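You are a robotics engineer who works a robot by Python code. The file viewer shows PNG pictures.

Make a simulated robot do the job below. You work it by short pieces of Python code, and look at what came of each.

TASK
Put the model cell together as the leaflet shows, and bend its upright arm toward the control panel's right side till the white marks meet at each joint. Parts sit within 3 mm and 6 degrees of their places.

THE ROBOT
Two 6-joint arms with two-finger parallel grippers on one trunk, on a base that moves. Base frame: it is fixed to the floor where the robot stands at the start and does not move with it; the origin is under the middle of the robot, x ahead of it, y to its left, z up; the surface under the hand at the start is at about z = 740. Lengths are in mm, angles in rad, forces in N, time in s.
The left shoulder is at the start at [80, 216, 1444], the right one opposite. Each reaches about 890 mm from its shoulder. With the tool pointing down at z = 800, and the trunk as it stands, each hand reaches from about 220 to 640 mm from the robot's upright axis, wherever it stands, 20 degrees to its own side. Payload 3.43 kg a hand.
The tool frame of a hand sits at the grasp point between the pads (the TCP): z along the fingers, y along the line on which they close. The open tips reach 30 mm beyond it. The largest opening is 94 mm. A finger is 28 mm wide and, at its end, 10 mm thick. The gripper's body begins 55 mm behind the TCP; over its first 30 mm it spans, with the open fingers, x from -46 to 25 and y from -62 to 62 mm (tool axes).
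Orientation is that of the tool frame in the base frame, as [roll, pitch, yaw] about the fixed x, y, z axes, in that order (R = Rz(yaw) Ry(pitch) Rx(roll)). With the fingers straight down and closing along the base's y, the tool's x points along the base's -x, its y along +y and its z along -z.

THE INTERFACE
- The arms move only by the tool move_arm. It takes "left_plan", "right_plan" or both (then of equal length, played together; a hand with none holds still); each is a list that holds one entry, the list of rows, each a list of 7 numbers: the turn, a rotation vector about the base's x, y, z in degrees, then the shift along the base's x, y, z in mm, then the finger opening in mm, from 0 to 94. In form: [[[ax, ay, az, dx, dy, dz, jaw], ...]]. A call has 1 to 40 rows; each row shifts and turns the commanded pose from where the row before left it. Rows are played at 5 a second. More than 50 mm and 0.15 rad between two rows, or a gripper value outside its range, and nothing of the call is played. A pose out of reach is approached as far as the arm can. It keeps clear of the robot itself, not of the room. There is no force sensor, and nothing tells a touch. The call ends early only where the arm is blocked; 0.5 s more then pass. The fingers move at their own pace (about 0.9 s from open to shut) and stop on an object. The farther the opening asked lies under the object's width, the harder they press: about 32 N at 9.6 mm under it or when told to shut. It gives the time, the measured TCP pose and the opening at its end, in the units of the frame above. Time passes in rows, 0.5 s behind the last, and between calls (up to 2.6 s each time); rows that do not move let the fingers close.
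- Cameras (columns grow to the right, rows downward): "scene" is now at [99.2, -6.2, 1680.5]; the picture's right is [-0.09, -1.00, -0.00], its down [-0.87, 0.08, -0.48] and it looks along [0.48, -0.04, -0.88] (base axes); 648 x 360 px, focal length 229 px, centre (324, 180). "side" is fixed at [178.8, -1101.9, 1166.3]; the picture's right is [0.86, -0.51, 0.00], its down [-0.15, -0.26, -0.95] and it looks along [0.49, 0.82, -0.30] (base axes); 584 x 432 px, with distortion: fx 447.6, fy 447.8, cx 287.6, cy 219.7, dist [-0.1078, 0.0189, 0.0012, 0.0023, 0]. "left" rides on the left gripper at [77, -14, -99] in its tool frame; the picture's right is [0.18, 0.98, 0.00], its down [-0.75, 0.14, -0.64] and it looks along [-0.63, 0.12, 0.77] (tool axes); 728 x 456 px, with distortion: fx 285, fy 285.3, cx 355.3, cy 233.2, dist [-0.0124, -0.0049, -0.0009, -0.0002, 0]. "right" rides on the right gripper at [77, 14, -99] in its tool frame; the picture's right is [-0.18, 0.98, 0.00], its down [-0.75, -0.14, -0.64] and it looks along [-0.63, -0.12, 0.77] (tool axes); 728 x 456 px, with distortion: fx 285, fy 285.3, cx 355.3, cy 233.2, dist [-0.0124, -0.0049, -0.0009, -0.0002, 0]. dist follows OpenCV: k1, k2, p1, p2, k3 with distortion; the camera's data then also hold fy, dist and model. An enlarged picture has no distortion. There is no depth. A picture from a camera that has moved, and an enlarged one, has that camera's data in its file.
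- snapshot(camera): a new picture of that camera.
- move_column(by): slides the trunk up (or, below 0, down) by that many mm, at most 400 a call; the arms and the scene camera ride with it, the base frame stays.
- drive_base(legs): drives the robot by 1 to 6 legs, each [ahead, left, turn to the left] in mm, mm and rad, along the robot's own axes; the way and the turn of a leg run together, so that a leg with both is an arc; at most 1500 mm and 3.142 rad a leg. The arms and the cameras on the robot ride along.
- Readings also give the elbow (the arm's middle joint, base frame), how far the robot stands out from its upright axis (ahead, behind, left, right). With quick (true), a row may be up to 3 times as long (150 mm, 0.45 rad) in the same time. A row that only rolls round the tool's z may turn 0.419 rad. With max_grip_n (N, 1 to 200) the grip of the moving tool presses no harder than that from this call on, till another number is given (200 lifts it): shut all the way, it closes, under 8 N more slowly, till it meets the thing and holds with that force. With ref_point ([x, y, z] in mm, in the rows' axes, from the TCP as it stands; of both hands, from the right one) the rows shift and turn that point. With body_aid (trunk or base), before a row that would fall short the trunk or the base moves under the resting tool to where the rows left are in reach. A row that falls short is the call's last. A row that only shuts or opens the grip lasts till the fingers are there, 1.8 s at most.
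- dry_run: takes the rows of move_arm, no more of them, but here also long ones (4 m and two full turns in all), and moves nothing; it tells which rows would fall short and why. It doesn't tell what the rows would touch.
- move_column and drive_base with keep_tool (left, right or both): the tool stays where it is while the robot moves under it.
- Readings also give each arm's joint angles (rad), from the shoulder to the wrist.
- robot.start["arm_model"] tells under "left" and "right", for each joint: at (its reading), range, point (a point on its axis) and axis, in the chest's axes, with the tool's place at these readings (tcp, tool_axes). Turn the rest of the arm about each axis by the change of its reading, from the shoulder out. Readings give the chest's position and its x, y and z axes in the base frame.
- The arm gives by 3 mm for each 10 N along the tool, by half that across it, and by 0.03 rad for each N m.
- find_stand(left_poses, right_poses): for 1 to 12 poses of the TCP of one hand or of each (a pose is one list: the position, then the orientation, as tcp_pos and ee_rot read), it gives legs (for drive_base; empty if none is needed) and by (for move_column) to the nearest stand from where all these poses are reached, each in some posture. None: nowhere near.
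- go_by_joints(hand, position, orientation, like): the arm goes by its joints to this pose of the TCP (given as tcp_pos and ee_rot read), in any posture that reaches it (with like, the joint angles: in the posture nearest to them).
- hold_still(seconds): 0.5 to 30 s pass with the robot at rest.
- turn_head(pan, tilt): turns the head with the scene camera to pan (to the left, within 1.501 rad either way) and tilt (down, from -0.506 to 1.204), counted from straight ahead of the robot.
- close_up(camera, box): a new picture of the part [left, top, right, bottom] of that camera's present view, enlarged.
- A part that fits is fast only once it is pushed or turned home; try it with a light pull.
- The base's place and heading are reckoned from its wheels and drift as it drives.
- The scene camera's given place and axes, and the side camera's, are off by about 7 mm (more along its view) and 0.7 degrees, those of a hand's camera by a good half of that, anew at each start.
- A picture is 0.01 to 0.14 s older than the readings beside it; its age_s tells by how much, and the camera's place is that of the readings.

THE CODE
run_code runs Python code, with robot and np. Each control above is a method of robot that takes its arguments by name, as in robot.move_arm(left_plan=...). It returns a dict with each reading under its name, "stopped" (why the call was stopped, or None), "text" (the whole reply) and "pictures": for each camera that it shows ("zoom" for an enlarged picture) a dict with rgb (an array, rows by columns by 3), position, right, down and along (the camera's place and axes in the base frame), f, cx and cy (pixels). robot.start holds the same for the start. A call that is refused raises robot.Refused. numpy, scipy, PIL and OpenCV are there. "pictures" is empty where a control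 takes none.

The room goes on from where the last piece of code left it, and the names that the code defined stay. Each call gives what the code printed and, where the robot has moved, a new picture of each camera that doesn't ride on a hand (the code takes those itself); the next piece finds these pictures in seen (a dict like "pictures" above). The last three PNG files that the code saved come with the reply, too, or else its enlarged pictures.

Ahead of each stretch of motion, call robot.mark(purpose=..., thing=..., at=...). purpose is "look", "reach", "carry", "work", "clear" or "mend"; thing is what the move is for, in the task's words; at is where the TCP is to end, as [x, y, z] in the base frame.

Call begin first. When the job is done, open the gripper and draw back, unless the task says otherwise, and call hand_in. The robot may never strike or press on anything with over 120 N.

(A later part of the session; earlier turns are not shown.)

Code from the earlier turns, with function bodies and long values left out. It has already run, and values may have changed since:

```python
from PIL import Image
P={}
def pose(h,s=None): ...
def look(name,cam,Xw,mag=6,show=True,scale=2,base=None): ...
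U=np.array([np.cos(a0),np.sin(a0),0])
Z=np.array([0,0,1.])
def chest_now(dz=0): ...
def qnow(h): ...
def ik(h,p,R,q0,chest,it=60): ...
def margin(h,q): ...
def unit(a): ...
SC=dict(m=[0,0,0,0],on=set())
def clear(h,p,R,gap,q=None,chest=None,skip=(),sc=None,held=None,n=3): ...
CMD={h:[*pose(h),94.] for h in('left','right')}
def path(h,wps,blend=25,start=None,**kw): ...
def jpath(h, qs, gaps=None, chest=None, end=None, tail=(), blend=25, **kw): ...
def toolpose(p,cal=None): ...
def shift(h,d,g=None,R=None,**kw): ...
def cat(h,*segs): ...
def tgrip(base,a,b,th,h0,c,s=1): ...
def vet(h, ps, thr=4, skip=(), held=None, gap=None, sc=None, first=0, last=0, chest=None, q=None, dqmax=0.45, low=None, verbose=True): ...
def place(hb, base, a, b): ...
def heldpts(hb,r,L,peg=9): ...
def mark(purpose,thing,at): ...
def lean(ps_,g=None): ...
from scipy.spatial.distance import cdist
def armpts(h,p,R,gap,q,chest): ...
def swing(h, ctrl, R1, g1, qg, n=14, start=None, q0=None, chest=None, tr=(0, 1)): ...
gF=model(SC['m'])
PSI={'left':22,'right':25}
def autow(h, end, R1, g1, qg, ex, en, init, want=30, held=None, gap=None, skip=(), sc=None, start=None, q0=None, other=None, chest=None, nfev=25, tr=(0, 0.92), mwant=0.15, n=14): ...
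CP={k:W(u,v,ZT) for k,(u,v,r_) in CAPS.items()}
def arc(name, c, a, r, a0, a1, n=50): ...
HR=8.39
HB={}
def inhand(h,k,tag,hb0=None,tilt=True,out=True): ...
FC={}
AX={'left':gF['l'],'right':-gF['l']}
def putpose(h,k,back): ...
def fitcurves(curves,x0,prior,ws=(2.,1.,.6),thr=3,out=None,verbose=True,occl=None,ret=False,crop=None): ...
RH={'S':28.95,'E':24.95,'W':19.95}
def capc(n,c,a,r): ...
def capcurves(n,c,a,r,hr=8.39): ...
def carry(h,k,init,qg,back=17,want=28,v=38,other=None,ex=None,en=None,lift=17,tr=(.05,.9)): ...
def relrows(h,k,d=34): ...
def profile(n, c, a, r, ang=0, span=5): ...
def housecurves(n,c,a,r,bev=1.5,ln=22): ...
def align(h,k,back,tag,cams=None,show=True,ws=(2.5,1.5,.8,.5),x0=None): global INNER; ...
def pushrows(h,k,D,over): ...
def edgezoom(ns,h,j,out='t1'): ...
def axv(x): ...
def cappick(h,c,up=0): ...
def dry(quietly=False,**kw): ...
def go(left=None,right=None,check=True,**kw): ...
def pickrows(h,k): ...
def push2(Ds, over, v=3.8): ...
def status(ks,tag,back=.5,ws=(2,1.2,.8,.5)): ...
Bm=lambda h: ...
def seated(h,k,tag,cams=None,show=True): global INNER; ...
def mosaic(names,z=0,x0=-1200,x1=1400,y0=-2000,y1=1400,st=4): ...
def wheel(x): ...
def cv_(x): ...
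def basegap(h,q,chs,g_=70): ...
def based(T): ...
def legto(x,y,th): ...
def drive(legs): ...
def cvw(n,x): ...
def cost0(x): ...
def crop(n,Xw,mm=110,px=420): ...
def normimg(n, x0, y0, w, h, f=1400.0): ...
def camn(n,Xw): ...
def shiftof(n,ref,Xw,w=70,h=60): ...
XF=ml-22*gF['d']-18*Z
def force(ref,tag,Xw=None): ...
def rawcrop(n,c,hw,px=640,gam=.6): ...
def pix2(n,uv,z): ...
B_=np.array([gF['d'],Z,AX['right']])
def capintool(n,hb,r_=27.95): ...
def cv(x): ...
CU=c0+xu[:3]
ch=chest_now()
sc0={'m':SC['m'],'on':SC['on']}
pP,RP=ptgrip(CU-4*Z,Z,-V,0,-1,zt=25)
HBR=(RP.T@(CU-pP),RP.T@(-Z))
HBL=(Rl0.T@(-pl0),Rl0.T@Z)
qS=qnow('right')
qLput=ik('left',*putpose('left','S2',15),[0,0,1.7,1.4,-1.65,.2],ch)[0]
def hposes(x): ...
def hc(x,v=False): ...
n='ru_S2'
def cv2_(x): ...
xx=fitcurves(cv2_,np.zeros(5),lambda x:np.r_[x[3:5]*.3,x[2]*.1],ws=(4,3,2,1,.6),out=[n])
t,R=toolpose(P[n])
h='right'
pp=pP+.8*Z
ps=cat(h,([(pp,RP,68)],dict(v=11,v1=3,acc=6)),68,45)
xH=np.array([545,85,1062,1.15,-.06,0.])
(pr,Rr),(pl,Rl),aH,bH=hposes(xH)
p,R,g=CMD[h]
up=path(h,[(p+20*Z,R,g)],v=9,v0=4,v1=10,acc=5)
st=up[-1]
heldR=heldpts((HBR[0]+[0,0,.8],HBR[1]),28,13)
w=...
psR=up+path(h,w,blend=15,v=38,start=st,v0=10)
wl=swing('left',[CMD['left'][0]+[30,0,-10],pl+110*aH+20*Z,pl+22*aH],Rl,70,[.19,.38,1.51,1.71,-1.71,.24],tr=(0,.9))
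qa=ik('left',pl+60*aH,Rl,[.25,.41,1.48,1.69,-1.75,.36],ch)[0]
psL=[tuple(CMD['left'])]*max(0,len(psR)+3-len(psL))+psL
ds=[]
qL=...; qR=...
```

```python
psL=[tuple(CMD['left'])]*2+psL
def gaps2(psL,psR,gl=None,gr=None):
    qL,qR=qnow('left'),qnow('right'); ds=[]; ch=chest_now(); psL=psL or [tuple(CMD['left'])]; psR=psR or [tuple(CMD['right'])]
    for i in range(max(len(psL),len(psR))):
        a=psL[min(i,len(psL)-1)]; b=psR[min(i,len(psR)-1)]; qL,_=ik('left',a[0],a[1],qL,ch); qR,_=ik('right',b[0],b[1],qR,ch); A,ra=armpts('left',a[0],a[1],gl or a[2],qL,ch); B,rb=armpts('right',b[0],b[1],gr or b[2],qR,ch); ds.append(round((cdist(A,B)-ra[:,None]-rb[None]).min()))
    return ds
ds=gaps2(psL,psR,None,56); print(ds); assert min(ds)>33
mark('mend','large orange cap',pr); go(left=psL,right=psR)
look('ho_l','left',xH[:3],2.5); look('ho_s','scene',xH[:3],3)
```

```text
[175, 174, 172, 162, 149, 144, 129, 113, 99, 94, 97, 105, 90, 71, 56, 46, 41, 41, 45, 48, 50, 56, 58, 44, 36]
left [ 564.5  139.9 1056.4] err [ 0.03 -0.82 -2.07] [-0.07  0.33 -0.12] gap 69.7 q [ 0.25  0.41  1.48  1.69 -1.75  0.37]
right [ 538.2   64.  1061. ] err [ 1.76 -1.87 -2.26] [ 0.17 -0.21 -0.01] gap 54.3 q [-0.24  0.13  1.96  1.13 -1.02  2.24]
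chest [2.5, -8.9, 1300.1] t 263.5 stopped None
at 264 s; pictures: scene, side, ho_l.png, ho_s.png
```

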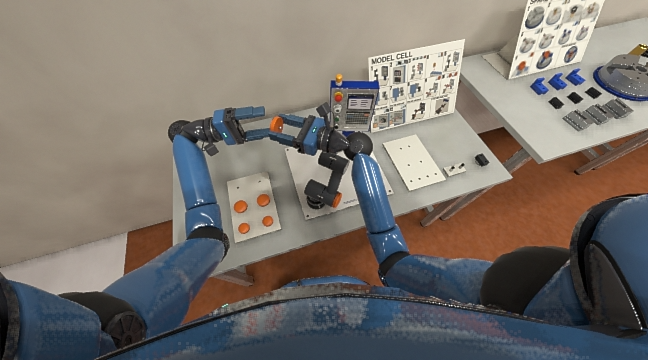

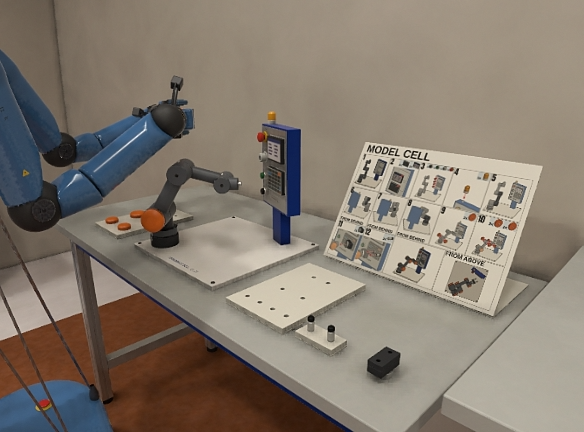

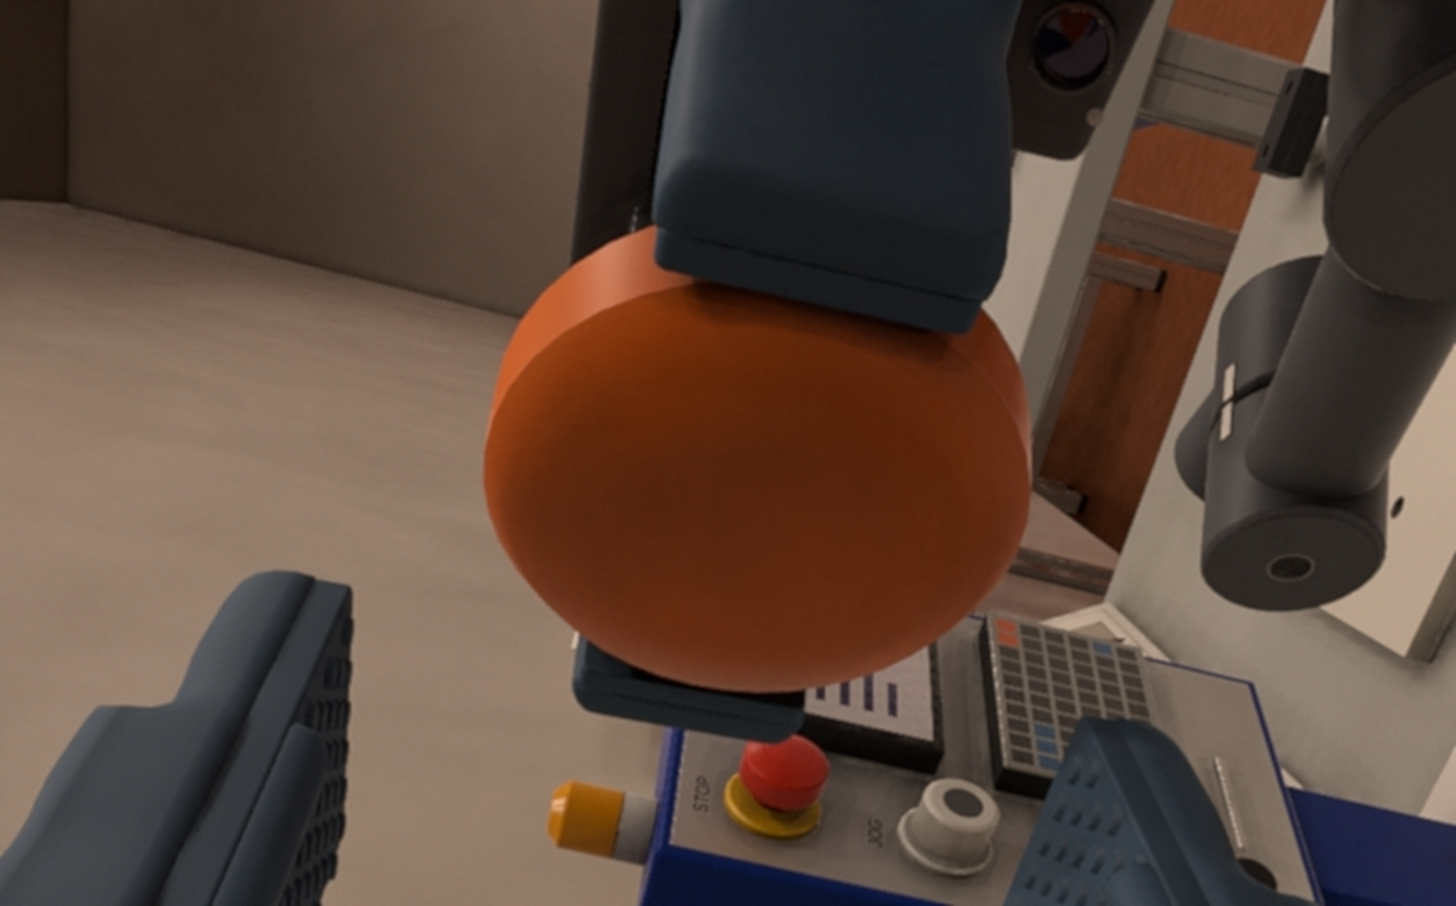

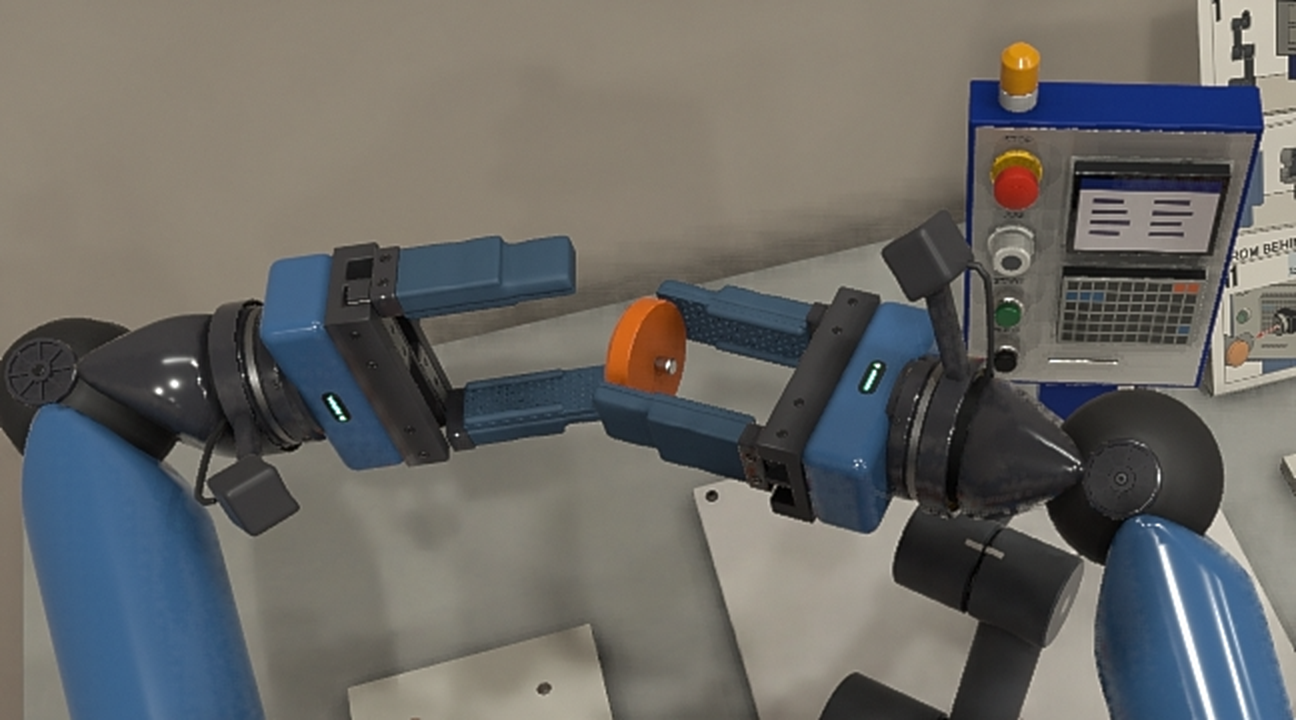

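```python
look('ho_r','right',xH[:3],2.8,False); n='ho_r'; t,R=toolpose(P[n]); cR=t+R@HBR[0]; aR=R@HBR[1]; e1_=R[:,0]; e2_=R[:,1]
def cvr(x):
    a=unit(aR+np.radians(x[3])*e1_+np.radians(x[4])*e2_); c=cR+x[:3]
    return [('ho_r',arc('ho_r',c,a,27.95,-55,55,30),c,'any',1),('ho_r',arc('ho_r',c,a,27.95,125,235,30),c,'any',1),('ho_r',arc('ho_r',c+HR*a,a,27.95,-55,55,30),c+HR*a,'any',1)]
xr=fitcurves(cvr,np.zeros(5),lambda x:np.r_[x[3:5]*.05],ws=(4,3,2,1,.6),out=[n]); aC=unit(aR+np.radians(xr[3])*e1_+np.radians(xr[4])*e2_); cC=cR+xr[:3]; print('in right tool',R.T@(cC-t),R.T@aC)
n='ho_l'
def cvl(x):
    c=cC+x[:3]; a=aC
    return [(n,arc(n,c,a,27.95,s0,s1,14),c,'any',1) for s0,s1 in((-78,-40),(40,78))]+[(n,arc(n,c+HR*a,a,27.95,s0,s1,20),c+HR*a,'any',1) for s0,s1 in((-100,-35),(35,100))]
xl=fitcurves(cvl,np.zeros(3),lambda x:[0.],ws=(5,3,2,1,.6),out=[n]); t,R=toolpose(P[n]); cL=cC+xl
Dh=t+R@HBL[0]-cL; print('left grip point off by (a,b,x)',Dh@aH,Dh@bH,Dh@np.cross(aH,bH),'tilt',np.degrees(np.arccos(R@HBL[1]@aC)))
```

```text
fit [-0.31 -0.75 -0.72  0.08  0.1 ] n [6, 30, 30] med res 0.019
in right tool [-0.77  0.02 20.23] [0. 0. 1.]
fit [ 1.25 -0.76 -1.  ] n [14, 14, 16, 20] med res 0.07
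left grip point off by (a,b,x) 26.885517532761604 1.0189949963479863 1.7227969489654646 tilt 0.4399048980223024
at 264 s; pictures: f_ho_r.png, f_ho_l.png
```

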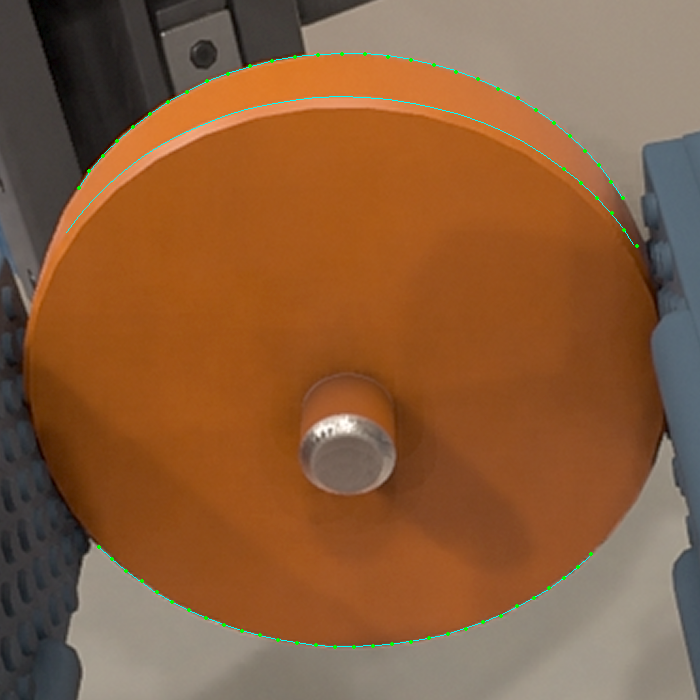

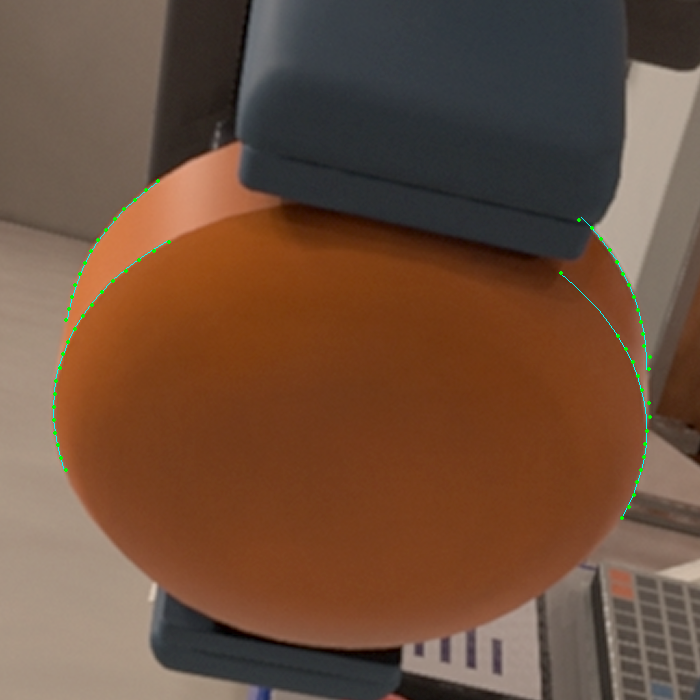

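```python
h='left'; p,R,g=CMD[h]; lat=Dh-(Dh@aH)*aH
ps=cat(h,([(p-lat-10*aH,R,68),(p-Dh,R,68)],dict(v=11,v1=3,acc=6,blend=4)),68,45); print(gaps2(ps,None,None,56))
mark('mend','large orange cap',p-Dh); go(left=ps)
look('ho_l2','left',cC,2.5,False); look('ho_s2','scene',cC,5,False)
Image.fromarray(np.hstack([crop(n,cC,110,700) for n in ['ho_l2','ho_s2']])).save('hist.png')
```

```text
[32, 25, 21, 19, 19, 9]
left [ 553.6  113.8 1056.6] err [-0.8  -1.91 -1.76] [-0.14 -0.25 -0.  ] gap 54.1 q [ 0.21  0.37  1.54  1.68 -1.71  0.38]
right [ 538.3   64.  1060.6] err [ 1.86 -1.87 -2.66] [ 0.09 -0.12  0.05] gap 54.3 q [-0.24  0.13  1.96  1.12 -1.02  2.24]
chest [2.6, -8.8, 1300.1] t 265.4 stopped None
at 265 s; pictures: scene, side, hist.png
```

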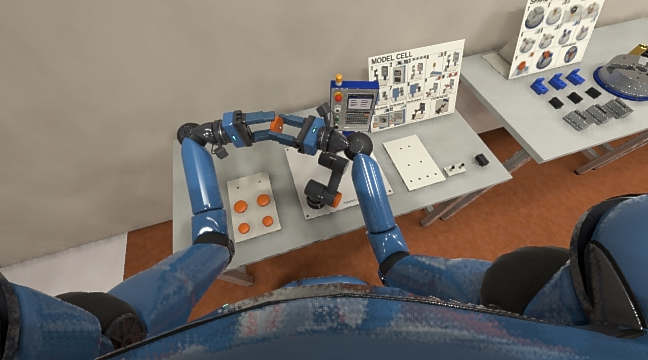

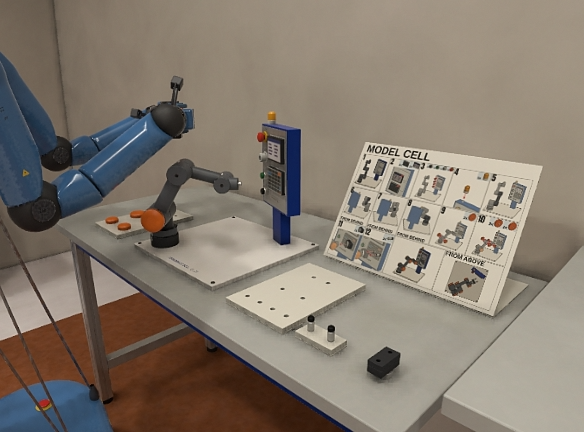

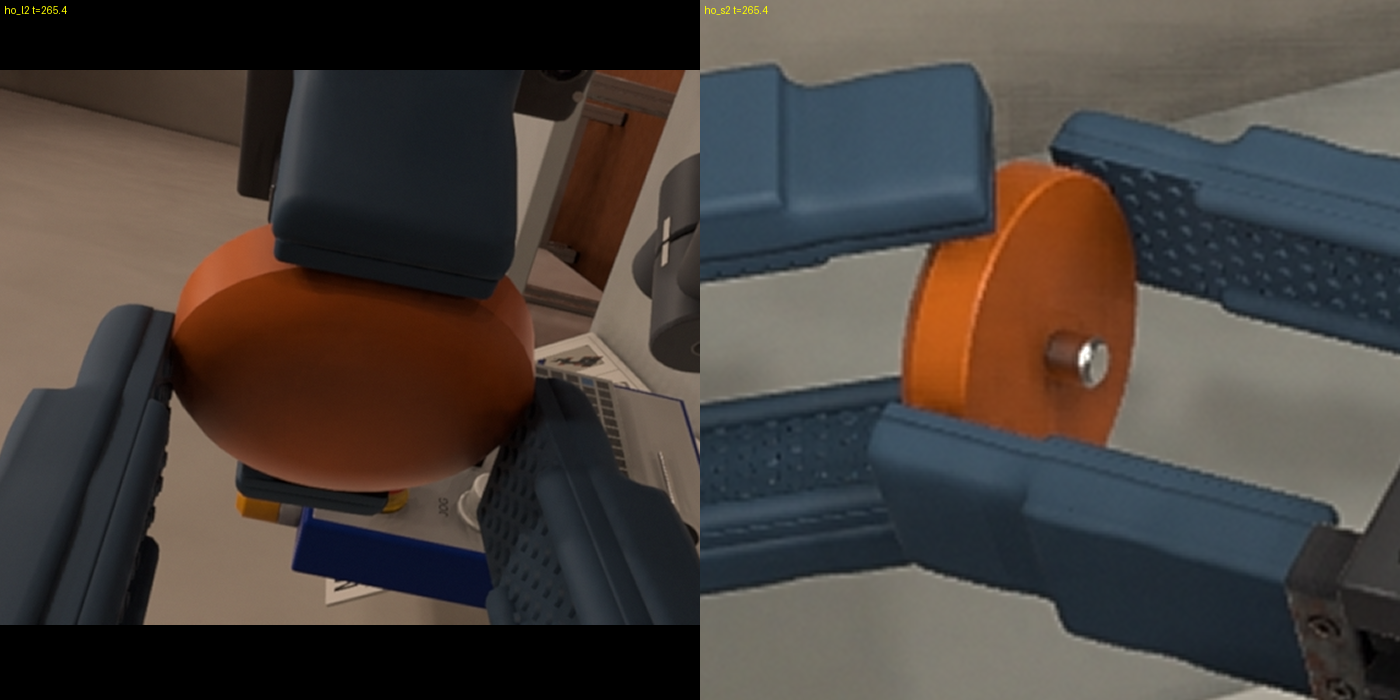

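```python
p,R,g=CMD['right']; go(right=[(p,R,68.)])
HB['left']=HBL; PSI['right']=45
p0_,R0_=tgrip(np.zeros(3),Z,-U,30,2.2,3,1); HBG=(R0_.T@(-p0_),R0_.T@Z)
pG,RG=place(HBG,FC['S','right']+.6*AX['right'],AX['right'],lean(40)); print(pG,ik('right',pG,RG,qS,ch))
sc0={'m':SC['m'],'on':SC['on']}
h='right'; p,R,g=CMD[h]; out_=path(h,[(p-30*aH,R,g)],v=16,v0=6,v1=16,acc=7); st=out_[-1]
w=autow(h,pG+14*AX[h],RG,68,qS,-40*aH,70*AX[h]+20*Z,[[450,-60,1080],[360,-170,950]],want=30,start=st,tr=(.03,.9),nfev=40,n=16)
psR=out_+path(h,w,blend=15,v=40,start=st,v0=16); vet(h,psR,thr=5)
h='left'; p,R,g=CMD[h]; p1,R1=putpose(h,'S2',15); held=heldpts(HB[h],28,14)
w=autow(h,p1,R1,g,qLput,20*aH-30*Z,55*AX[h]+10*Z,[[550,150,980],[530,130,900]],want=30,held=held,gap=56,tr=(.03,.9))
psL=[tuple(CMD[h])]*3+path(h,w,blend=15,v=30); vet(h,psL,thr=5,held=held,gap=56); print(gaps2(psL,psR,56),dry(left=psL,right=psR))
```

```text
left [ 553.7  113.7 1056.2] err [-0.7  -2.01 -2.16] [ 0.02 -0.07  0.16] gap 54.1 q [ 0.21  0.37  1.54  1.68 -1.71  0.38]
right [ 538.6   64.1 1061.5] err [ 2.16 -1.77 -1.76] [ 0.09 -0.12  0.16] gap 68.2 q [-0.24  0.14  1.96  1.12 -1.02  2.25]
chest [2.5, -8.8, 1300.1] t 266.2 stopped None
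[ 394.68 -100.3   843.73] (array([-0.05, -0.57,  2.05,  1.1 , -0.57,  0.99]), np.float64(5.8316535947531996e-05))
autow [ 421.  -88. 1056.  367. -148.  990.] viol 0.4 len 386.0
right 15 rows; ik err 0.0 margin 0.2 min|j6| 0.63 max dq 0.21 q end [ 0.03 -0.6   2.06  1.16 -0.63  0.91] [(5.2, 14, ('fing', 'msh')), (17.7, 14, ('fing', 'mup')), (26.9, 8, ('fing', 'mel')), (47.0, 5, ('body', 'mel'))]
autow [549. 125. 969. 536. 117. 910.] viol 0.0 len 252.0
left 13 rows; ik err 0.0 margin 0.2 min|j6| 1.71 max dq 0.06 q end [ 0.09  0.26  1.16  1.36 -1.75  0.16] [(6.0, 12, ('held', 'msh')), (16.8, 12, ('fing', 'mbase')), (16.9, 12, ('fing', 'msh')), (19.1, 12, ('held', 'mbase'))]
right hand would fall short: row 11, 12 (row 11: the arm would meet the robot's body; short by 37.0 mm and 0.105 rad; another posture of the arm reaches the last pose; with body_aid the robot looks for a place from which the rows are in reach)
[20, 27, 37, 57, 88, 121, 150, 175, 194, 203, 199, 183, 165, 148, 138] False
at 266 s; pictures: scene, side
```

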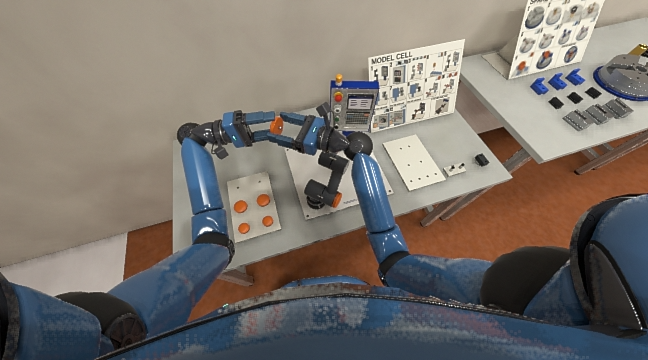

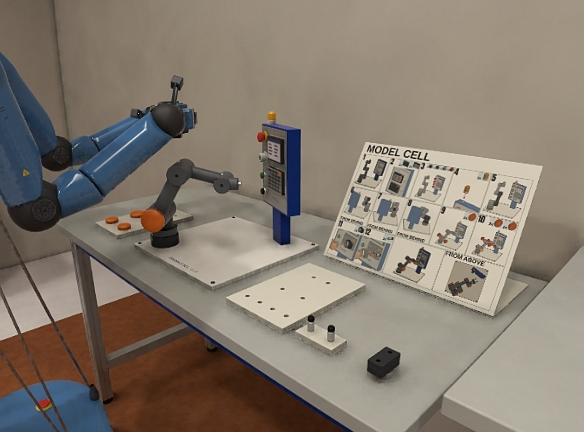

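```python
def qs_(h,ps):
    q=qnow(h); o=[]
    for p,R,g in ps: q=ik(h,p,R,q,chest_now())[0]; o.append(q)
    return np.array(o)
print(qs_('right',psR)[7:].round(2))
pG,RG=place(HBG,FC['S','right']+.6*AX['right'],AX['right'],lean(50))
h='right'; st=out_[-1]
for init,en in(([[430,-40,1080],[370,-90,990]],35*AX[h]+25*Z),([[400,-20,1080],[350,-80,980]],30*AX[h]+30*Z)):
    w=autow(h,pG+14*AX[h],RG,68,qS,-40*aH,en,init,want=26,start=st,tr=(.03,.8),nfev=12,n=16)
    psR=out_+path(h,w,blend=15,v=40,start=st,v0=16); vet(h,psR,thr=4); print(qs_('right',psR)[7:,:3].round(2).tolist())
    if dry(left=psL,right=psR): break
print(gaps2(psL,psR,56),[clear('right',p,R,g,None,ch,(),sc0,n=1)[0] for p,R,g in psR])
```

```text
[[ 0.13 -0.36  2.36  1.17 -1.13  1.73]
 [ 0.22 -0.45  2.37  1.2  -1.14  1.54]
 [ 0.31 -0.54  2.34  1.23 -1.14  1.33]
 [ 0.36 -0.59  2.28  1.24 -1.11  1.12]
 [ 0.34 -0.63  2.21  1.23 -1.01  0.95]
 [ 0.23 -0.63  2.15  1.2  -0.84  0.87]
 [ 0.1  -0.61  2.09  1.17 -0.7   0.88]
 [ 0.03 -0.6   2.06  1.16 -0.63  0.91]]
autow [ 392.  -38. 1026.  326.  -86.  974.] viol 0.8 len 356.0
right 14 rows; ik err 0.0 margin 0.16 min|j6| 0.78 max dq 0.18 q end [ 0.08 -0.57  2.09  1.05 -0.78  1.16] [(5.1, 13, ('fing', 'msh')), (18.4, 13, ('fing', 'mup')), (23.0, 9, ('fing', 'mel')), (44.3, 5, ('body', 'mel'))]
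[[-0.06, -0.44, 2.41], [-0.01, -0.54, 2.41], [0.05, -0.62, 2.38], [0.1, -0.64, 2.31], [0.12, -0.62, 2.22], [0.12, -0.59, 2.13], [0.08, -0.57, 2.09]]
every row is in reach
[20, 27, 37, 55, 81, 111, 138, 162, 180, 188, 181, 162, 145, 138] [(51.1, 'body', 'mel'), (51.1, 'body', 'mel'), (51.0, 'body', 'mel'), (51.1, 'body', 'mel'), (48.4, 'body', 'mel'), (44.3, 'body', 'mel'), (50.6, 'fing', 'mel'), (39.0, 'fing', 'mel'), (27.2, 'fing', 'mel'), (28.3, 'fing', 'mel'), (26.7, 'fing', 'msh'), (18.1, 'fing', 'msh'), (9.6, 'fing', 'msh'), (5.1, 'fing', 'msh')]
at 266 s; pictures: scene, side
```

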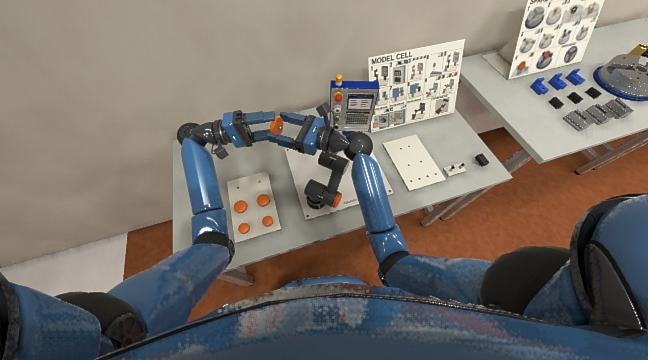

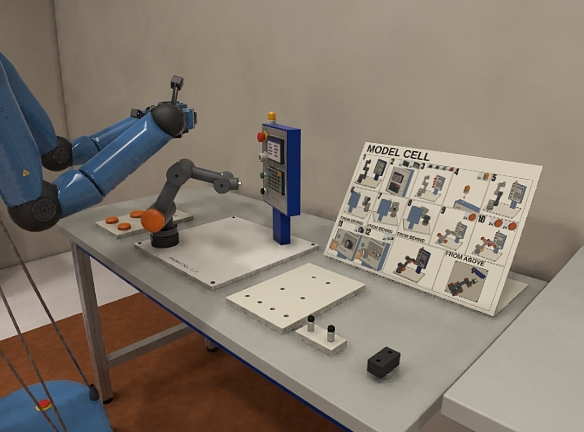

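```python
h='right'; st=out_[-1]
w=autow(h,pG+17*AX[h],RG,74,qS,-40*aH,35*AX[h]+25*Z,[[392,-38,1026],[326,-86,974]],want=28,start=st,tr=(.03,.8),nfev=12,n=16)
psR=out_+path(h,w,blend=15,v=40,start=st,v0=16,v1=3); vet(h,psR,thr=6)
h='left'; p,R,g=CMD[h]; p1,R1=putpose(h,'S2',16.5)
w=autow(h,p1,R1,g,qLput,20*aH-30*Z,55*AX[h]+10*Z,[[550,125,970],[536,117,910]],want=30,held=held,gap=56,tr=(.03,.9))
psL=[tuple(CMD[h])]*3+path(h,w,blend=15,v=30,v1=3); vet(h,psL,thr=5,held=held,gap=56)
mark('mend','large orange cap',p1); go(left=psL,right=psR)
CP['S2']=FC['S','left']; HB['left']=inhand('left','S2','mm',HBL)
Dl=align('left','S2',16.5,'mm',['left','scene'],True); print(Dl@np.array([gF['d'],Z,AX['left']]).T)
```

```text
autow [ 383.  -34. 1026.  317.  -90.  965.] viol 0.5 len 361.0
right 14 rows; ik err 0.0 margin 0.15 min|j6| 0.79 max dq 0.19 q end [ 0.1  -0.57  2.09  1.06 -0.79  1.14] [(9.1, 13, ('fing', 'msh')), (21.5, 13, ('fing', 'mup')), (26.4, 9, ('fing', 'mel')), (44.8, 5, ('body', 'mel'))]
autow [549. 126. 969. 536. 118. 910.] viol 0.0 len 252.0
left 13 rows; ik err 0.0 margin 0.2 min|j6| 1.71 max dq 0.06 q end [ 0.1   0.27  1.16  1.36 -1.75  0.16] [(7.5, 12, ('held', 'msh')), (18.1, 12, ('fing', 'mbase')), (18.4, 12, ('fing', 'msh')), (20.0, 12, ('held', 'mbase'))]
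left [495.3  62.7 840.3] err [ 0.76  0.12 -1.35] [ 0.15 -0.07 -0.18] gap 54.1 q [ 0.1   0.27  1.15  1.36 -1.76  0.15]
right [ 387.4 -115.5  842.5] err [ 0.95 -0.31 -1.98] [ 0.1  -0.02  0.2 ] gap 77.5 q [ 0.09 -0.57  2.09  1.06 -0.78  1.14]
chest [2.4, -8.9, 1300.1] t 269.8 stopped None
fit [-0.27  0.04 -0.44  0.49  0.02] n [50, 49] med res 0.027
lmm_S2 in tool [11.72  0.04 32.74] [-0.48 -0.   -0.88]
fit [ 0.44 -2.06  0.62  0.8   0.08  1.24  0.3   0.44  0.14] n [50, 45, 13, 14, 34, 29, 35, 5, 5, 15, 14, 14, 29] med res 0.047
S2 cap offset d,z,axial [ 0.44 -2.06  0.62] tilt 0.64
[ 0.44 -2.06 17.12]
at 270 s; pictures: scene, side, f_lmm_S2.png, f_mmS2_left.png
```

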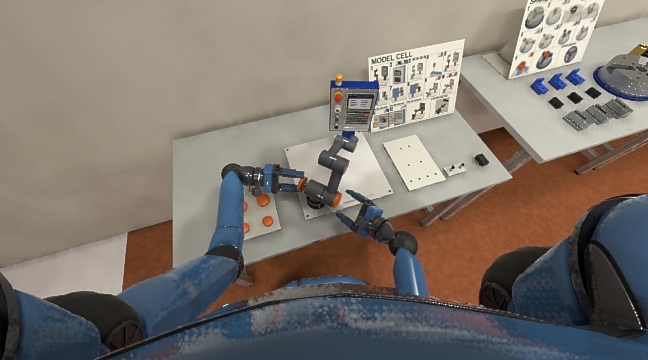

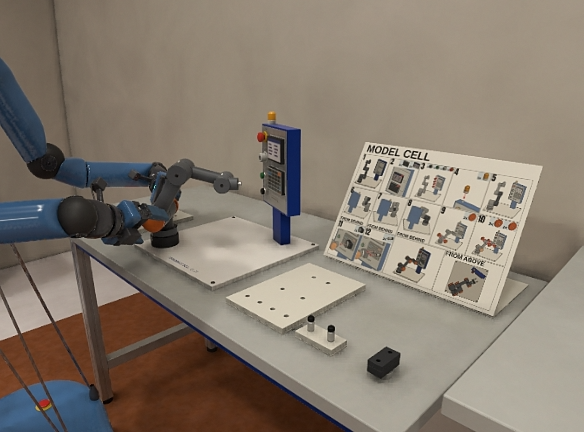

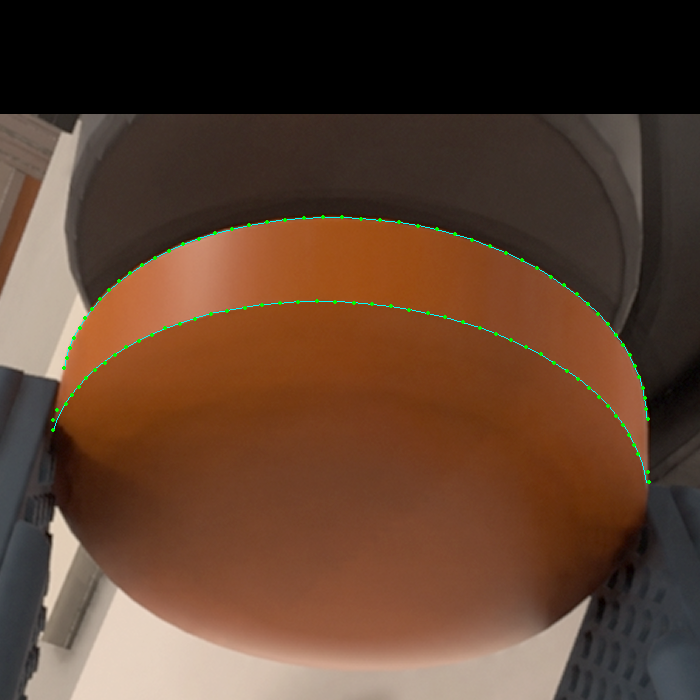

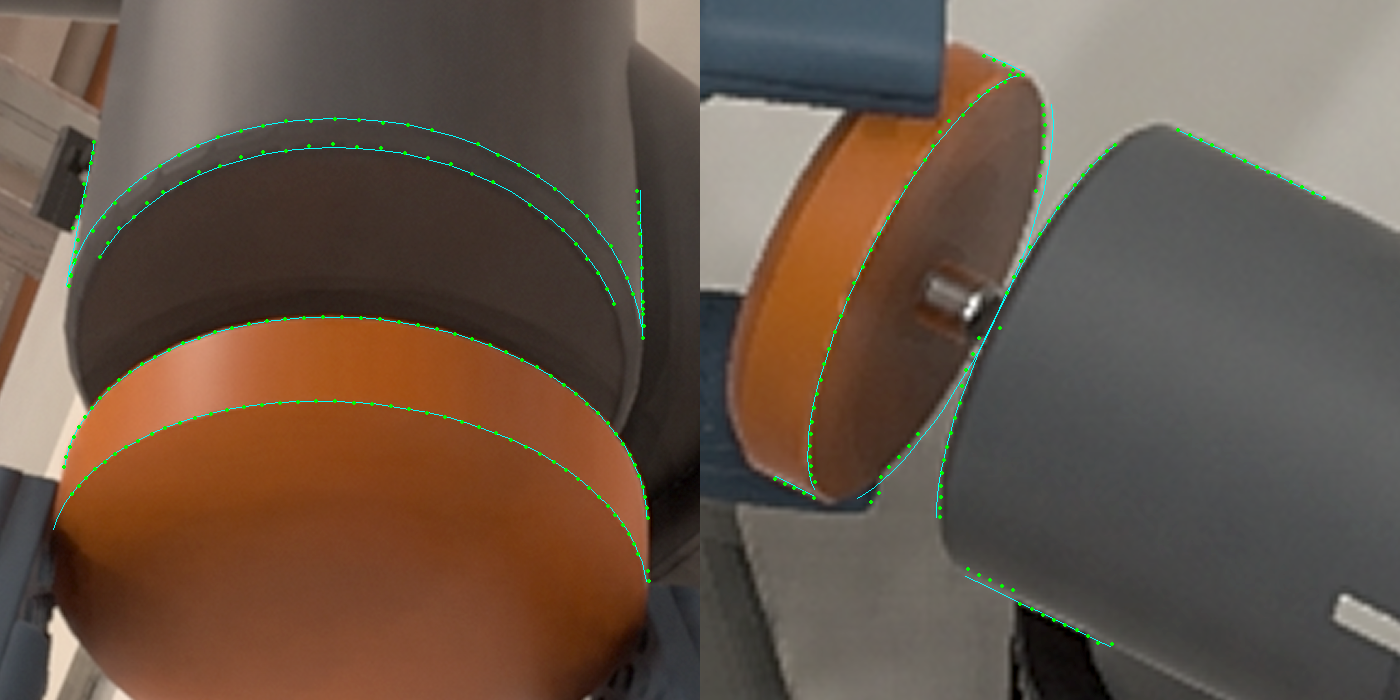

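```python
h='right'; n='rg_S1'; cS=FC['S',h]+.6*AX[h]; look(n,h,cS+4*AX[h],2.6,False)
xg=fitcurves(lambda x:capcurves(n,cS+x,AX[h],27.95,HR),np.zeros(3),lambda x:[0.],ws=(4,3,2,1,.6),out=[n]); t,R=toolpose(P[n])
Dg=t+R@HBG[0]-(cS+xg); print('grip point off d,z,axial',B_@Dg)
p,R,g=CMD[h]; lat=Dg-(Dg@AX[h])*AX[h]
ps=cat(h,([(p-lat-5*AX[h],R,66),(p-Dg,R,63)],dict(v=7,v1=2,acc=4,blend=3)),63,45); vet(h,ps[:-1],thr=1,skip=(('fing','msh'),))
mark('mend','large orange cap',p-Dg); go(right=ps,max_grip_n=2)
look('Fref','scene',XF,6,False); force('hv2S1_scene','q0')
HB['right']=inhand('right','S1','g0',HBG)
```

```text
fit [ 0.37 -0.06  0.19] n [50, 31] med res 0.025
grip point off d,z,axial [ 0.12 -2.57 17.11]
right 5 rows; ik err 0.0 margin 0.47 min|j6| 0.72 max dq 0.03 q end [ 0.   -0.55  2.09  0.99 -0.72  1.24] [(4.1, 3, ('fing', 'mup')), (52.5, 3, ('fing', 'mbase')), (52.7, 3, ('fing', 'plate')), (54.6, 3, ('fing', 'mel'))]
left [495.3  62.7 840.4] err [ 0.76  0.12 -1.25] [ 0.15 -0.07 -0.18] gap 53.8 q [ 0.1   0.27  1.15  1.36 -1.76  0.15]
right [396.7 -99.4 844.9] err [ 1.41  1.14 -2.15] [-0.06 -0.07  0.14] gap 55.3 q [-0.01 -0.55  2.09  0.99 -0.71  1.24]
chest [2.3, -8.8, 1300.1] t 272.0 stopped None
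trunk shift [ 0.11 -0.18] ~ net force toward the left -1 N cc 0.987
fit [-0.74  0.1  -1.35 -0.28 -0.06] n [49, 31] med res 0.028
rg0_S1 in tool [11.46  0.1  32.06] [-0.5   0.   -0.87]
at 272 s; pictures: scene, side, f_rg_S1.png, f_rg0_S1.png
```

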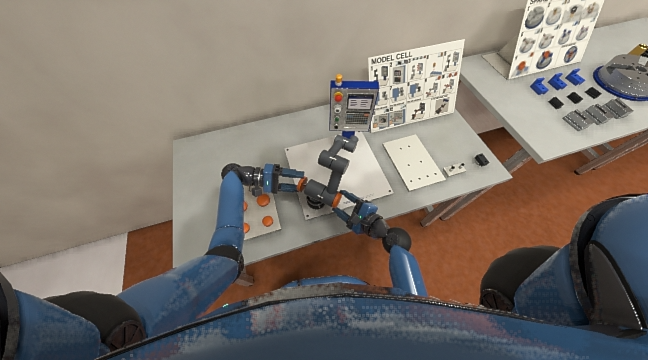

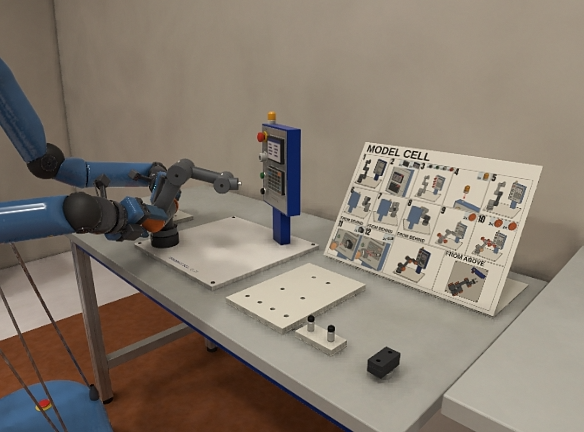

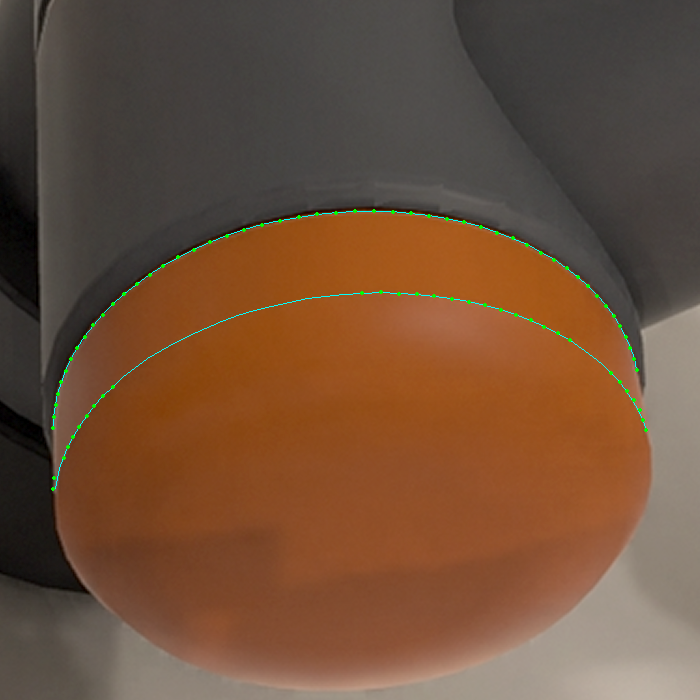

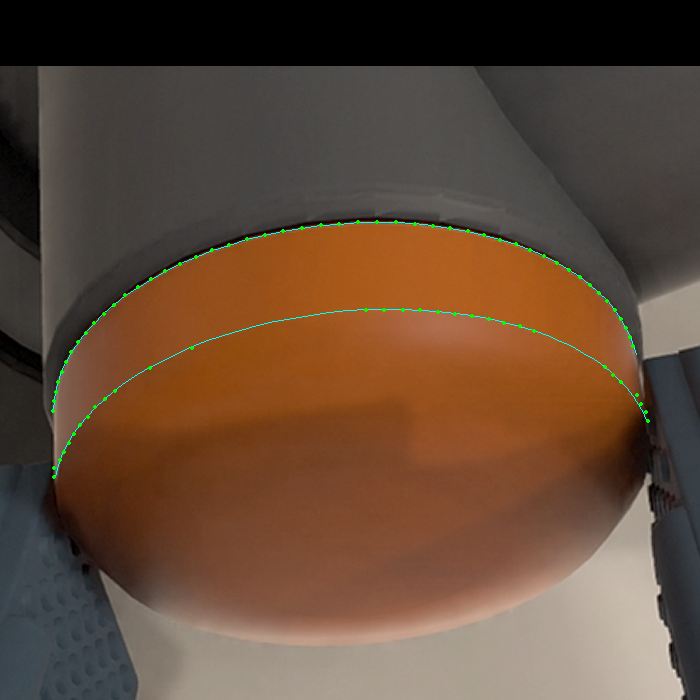

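```python
h='left'; BL_=np.array([gF['d'],Z,AX[h]]); Dl=align(h,'S2',16.5,'m0',['left','scene'],False); print(BL_@Dl)
p,R,g=CMD[h]; ps=shift(h,-(Dl-11*AX[h]),v=4,acc=3); go(left=ps)
Dl=align(h,'S2',11,'m1',['left','scene'],True); print(BL_@Dl); force('Fref','q1')
```

```text
fit [ 0.4  -1.95  0.59  0.73  0.21  1.1   0.33  0.59  0.02] n [50, 45, 12, 14, 35, 30, 35, 5, 5, 14, 14, 14, 30] med res 0.051
S2 cap offset d,z,axial [ 0.4  -1.95  0.59] tilt 0.64
[ 0.4  -1.95 17.09]
left [492.2  57.6 842.2] err [ 1.18  0.01 -1.4 ] [ 0.15 -0.07 -0.18] gap 53.8 q [ 0.09  0.26  1.18  1.36 -1.75  0.17]
right [396.7 -99.4 844.9] err [ 1.41  1.14 -2.15] [-0.06 -0.07  0.14] gap 55.4 q [-0.01 -0.55  2.09  0.99 -0.71  1.24]
chest [2.3, -8.8, 1300.1] t 272.9 stopped None
fit [-0.45  0.35  1.29 -0.53 -0.61  0.61 -0.22 -0.36  0.21] n [50, 47, 13, 14, 32, 30, 36, 5, 5, 5, 14, 14, 29] med res 0.048
S2 cap offset d,z,axial [-0.45  0.35  1.29] tilt 0.64
[-0.45  0.35 12.29]
trunk shift [ 0.16 -0.02] ~ net force toward the left -2 N cc 0.995
at 273 s; pictures: scene, side, f_m1S2_left.png
```

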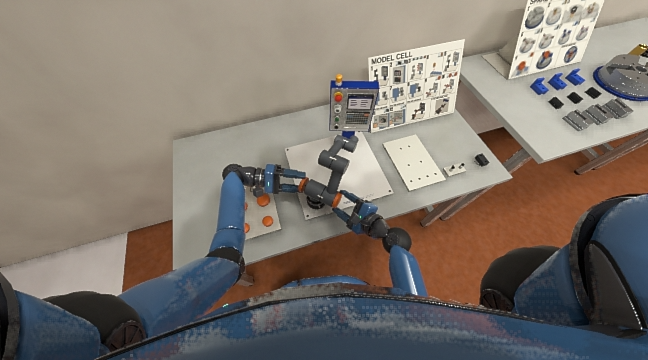

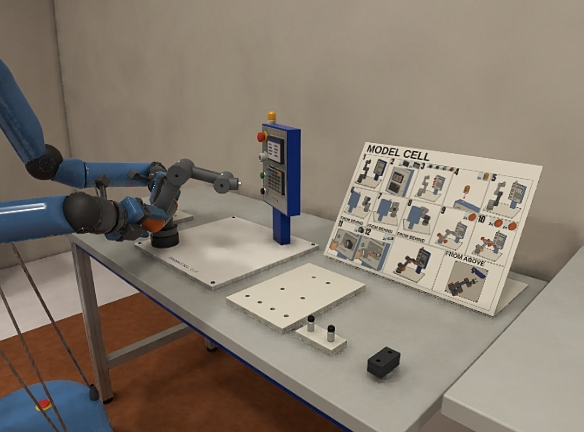

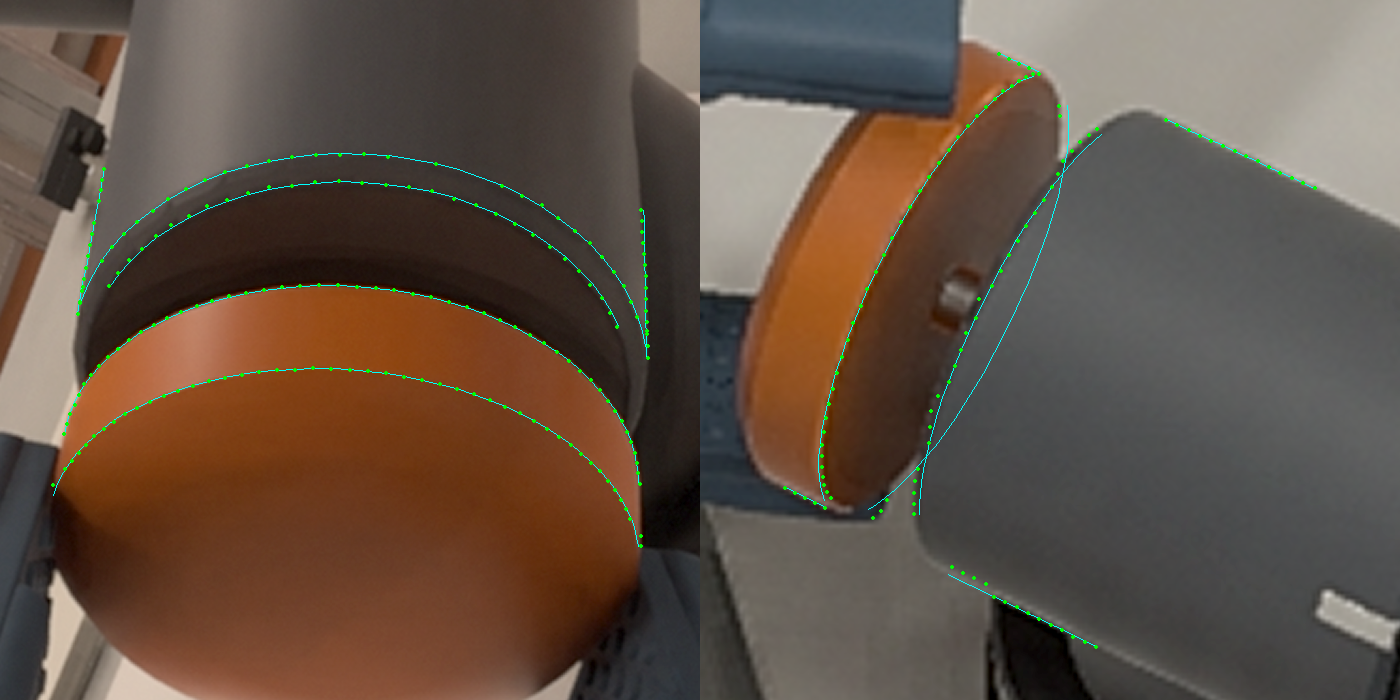

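```python
h='left'; ps=shift(h,-8*AX[h],v=2.2,acc=2); print(len(ps)); go(left=ps)
def both(tag,j='S',ref='Fref'):
    force(ref,tag)
    for h in('left','right'): look(f'{tag}_{h}',h,FC[j,h]+5*AX[h],2.6,False); look(f'{tag}_s{h}','scene',FC[j,h],6,False)
    Image.fromarray(np.hstack([crop(n,FC[j,h],RH[j]*2.9,490) for n,h in((f'{tag}_left','left'),(f'{tag}_sleft','left'),(f'{tag}_sright','right'),(f'{tag}_right','right'))])).save('hist.png')
def capin(h,n,r_=27.95):
    hb=HB[h]; t,R=toolpose(P[n]); x=fitcurves(lambda x:capcurves(n,t+R@(hb[0]+x),R@hb[1],r_,HR),np.zeros(3),lambda x:[0.],verbose=False,ws=(3,2,1,.6)); o=np.array([gF['d'],Z,AX[h]])@R@x; print(h,'cap against tool d,z,out',o.round(2)); return o
both('q2'); capin('right','q2_right'); capin('left','q2_left')
```

```text
4
left [488.2  50.9 841.7] err [ 1.36  0.13 -1.9 ] [ 0.31 -0.13 -0.24] gap 54.3 q [ 0.07  0.24  1.2   1.36 -1.74  0.18]
right [396.7 -99.4 844.9] err [ 1.41  1.14 -2.15] [-0.06 -0.07  0.14] gap 55.4 q [-0.01 -0.55  2.09  0.99 -0.71  1.24]
chest [2.6, -8.7, 1300.1] t 274.0 stopped None
trunk shift [0.27 0.19] ~ net force toward the left -3 N cc 0.988
right cap against tool d,z,out [-0.01  0.02  0.01]
left cap against tool d,z,out [-0.16  0.12  0.15]
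at 274 s; pictures: scene, side, hist.png
```

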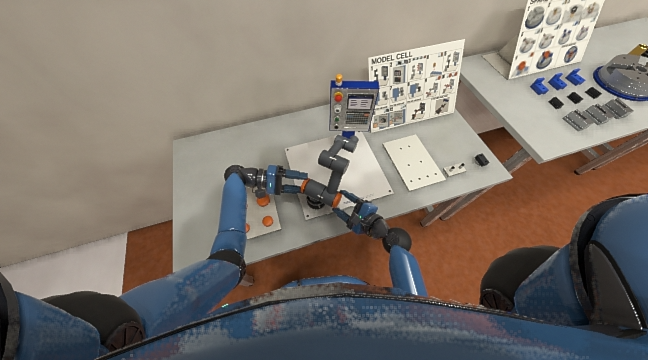

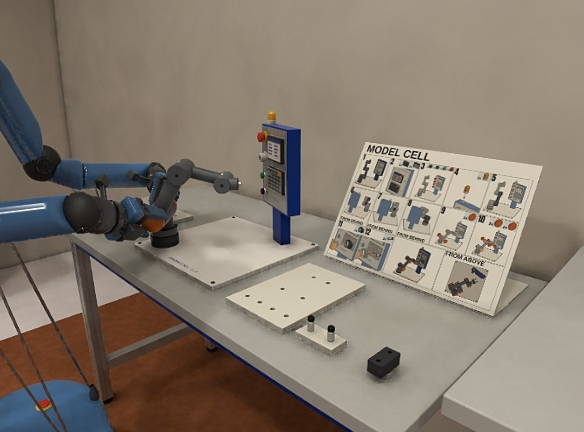

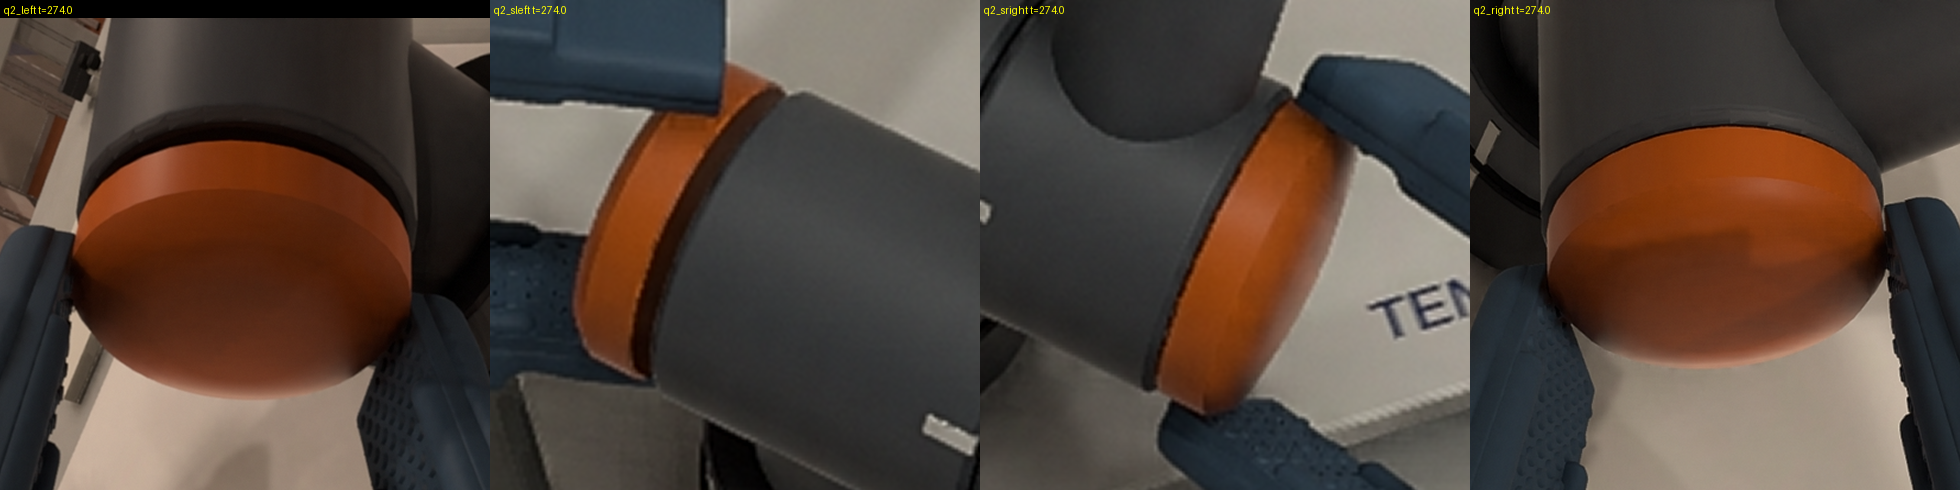

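```python
h='left'; e0=(pose(h)[0]-CMD[h][0])@AX[h]; ps=shift(h,-5.3*AX[h],v=1.2,acc=2); print(len(ps)); go(left=ps)
print('lag along the axis',(pose(h)[0]-CMD[h][0])@AX[h]-e0)
both('q3'); capin('right','q3_right'); capin('left','q3_left')
```

```text
5
left [487.   47.8 842.2] err [ 2.92  1.55 -1.4 ] [ 0.04 -0.12  0.09] gap 54.3 q [ 0.07  0.23  1.22  1.37 -1.73  0.18]
right [396.7 -99.4 844.9] err [ 1.41  1.14 -2.15] [-0.06 -0.07  0.14] gap 55.4 q [-0.01 -0.55  2.09  0.99 -0.71  1.24]
chest [3.9, -8.4, 1298.5] t 275.2 stopped None
lag along the axis 2.0297131402608364
trunk shift [0.84 0.28] ~ net force toward the left -8 N cc 0.988
right cap against tool d,z,out [ 0.   -0.01 -0.01]
left cap against tool d,z,out [-0.06  0.04  0.05]
at 275 s; pictures: scene, side, hist.png
```

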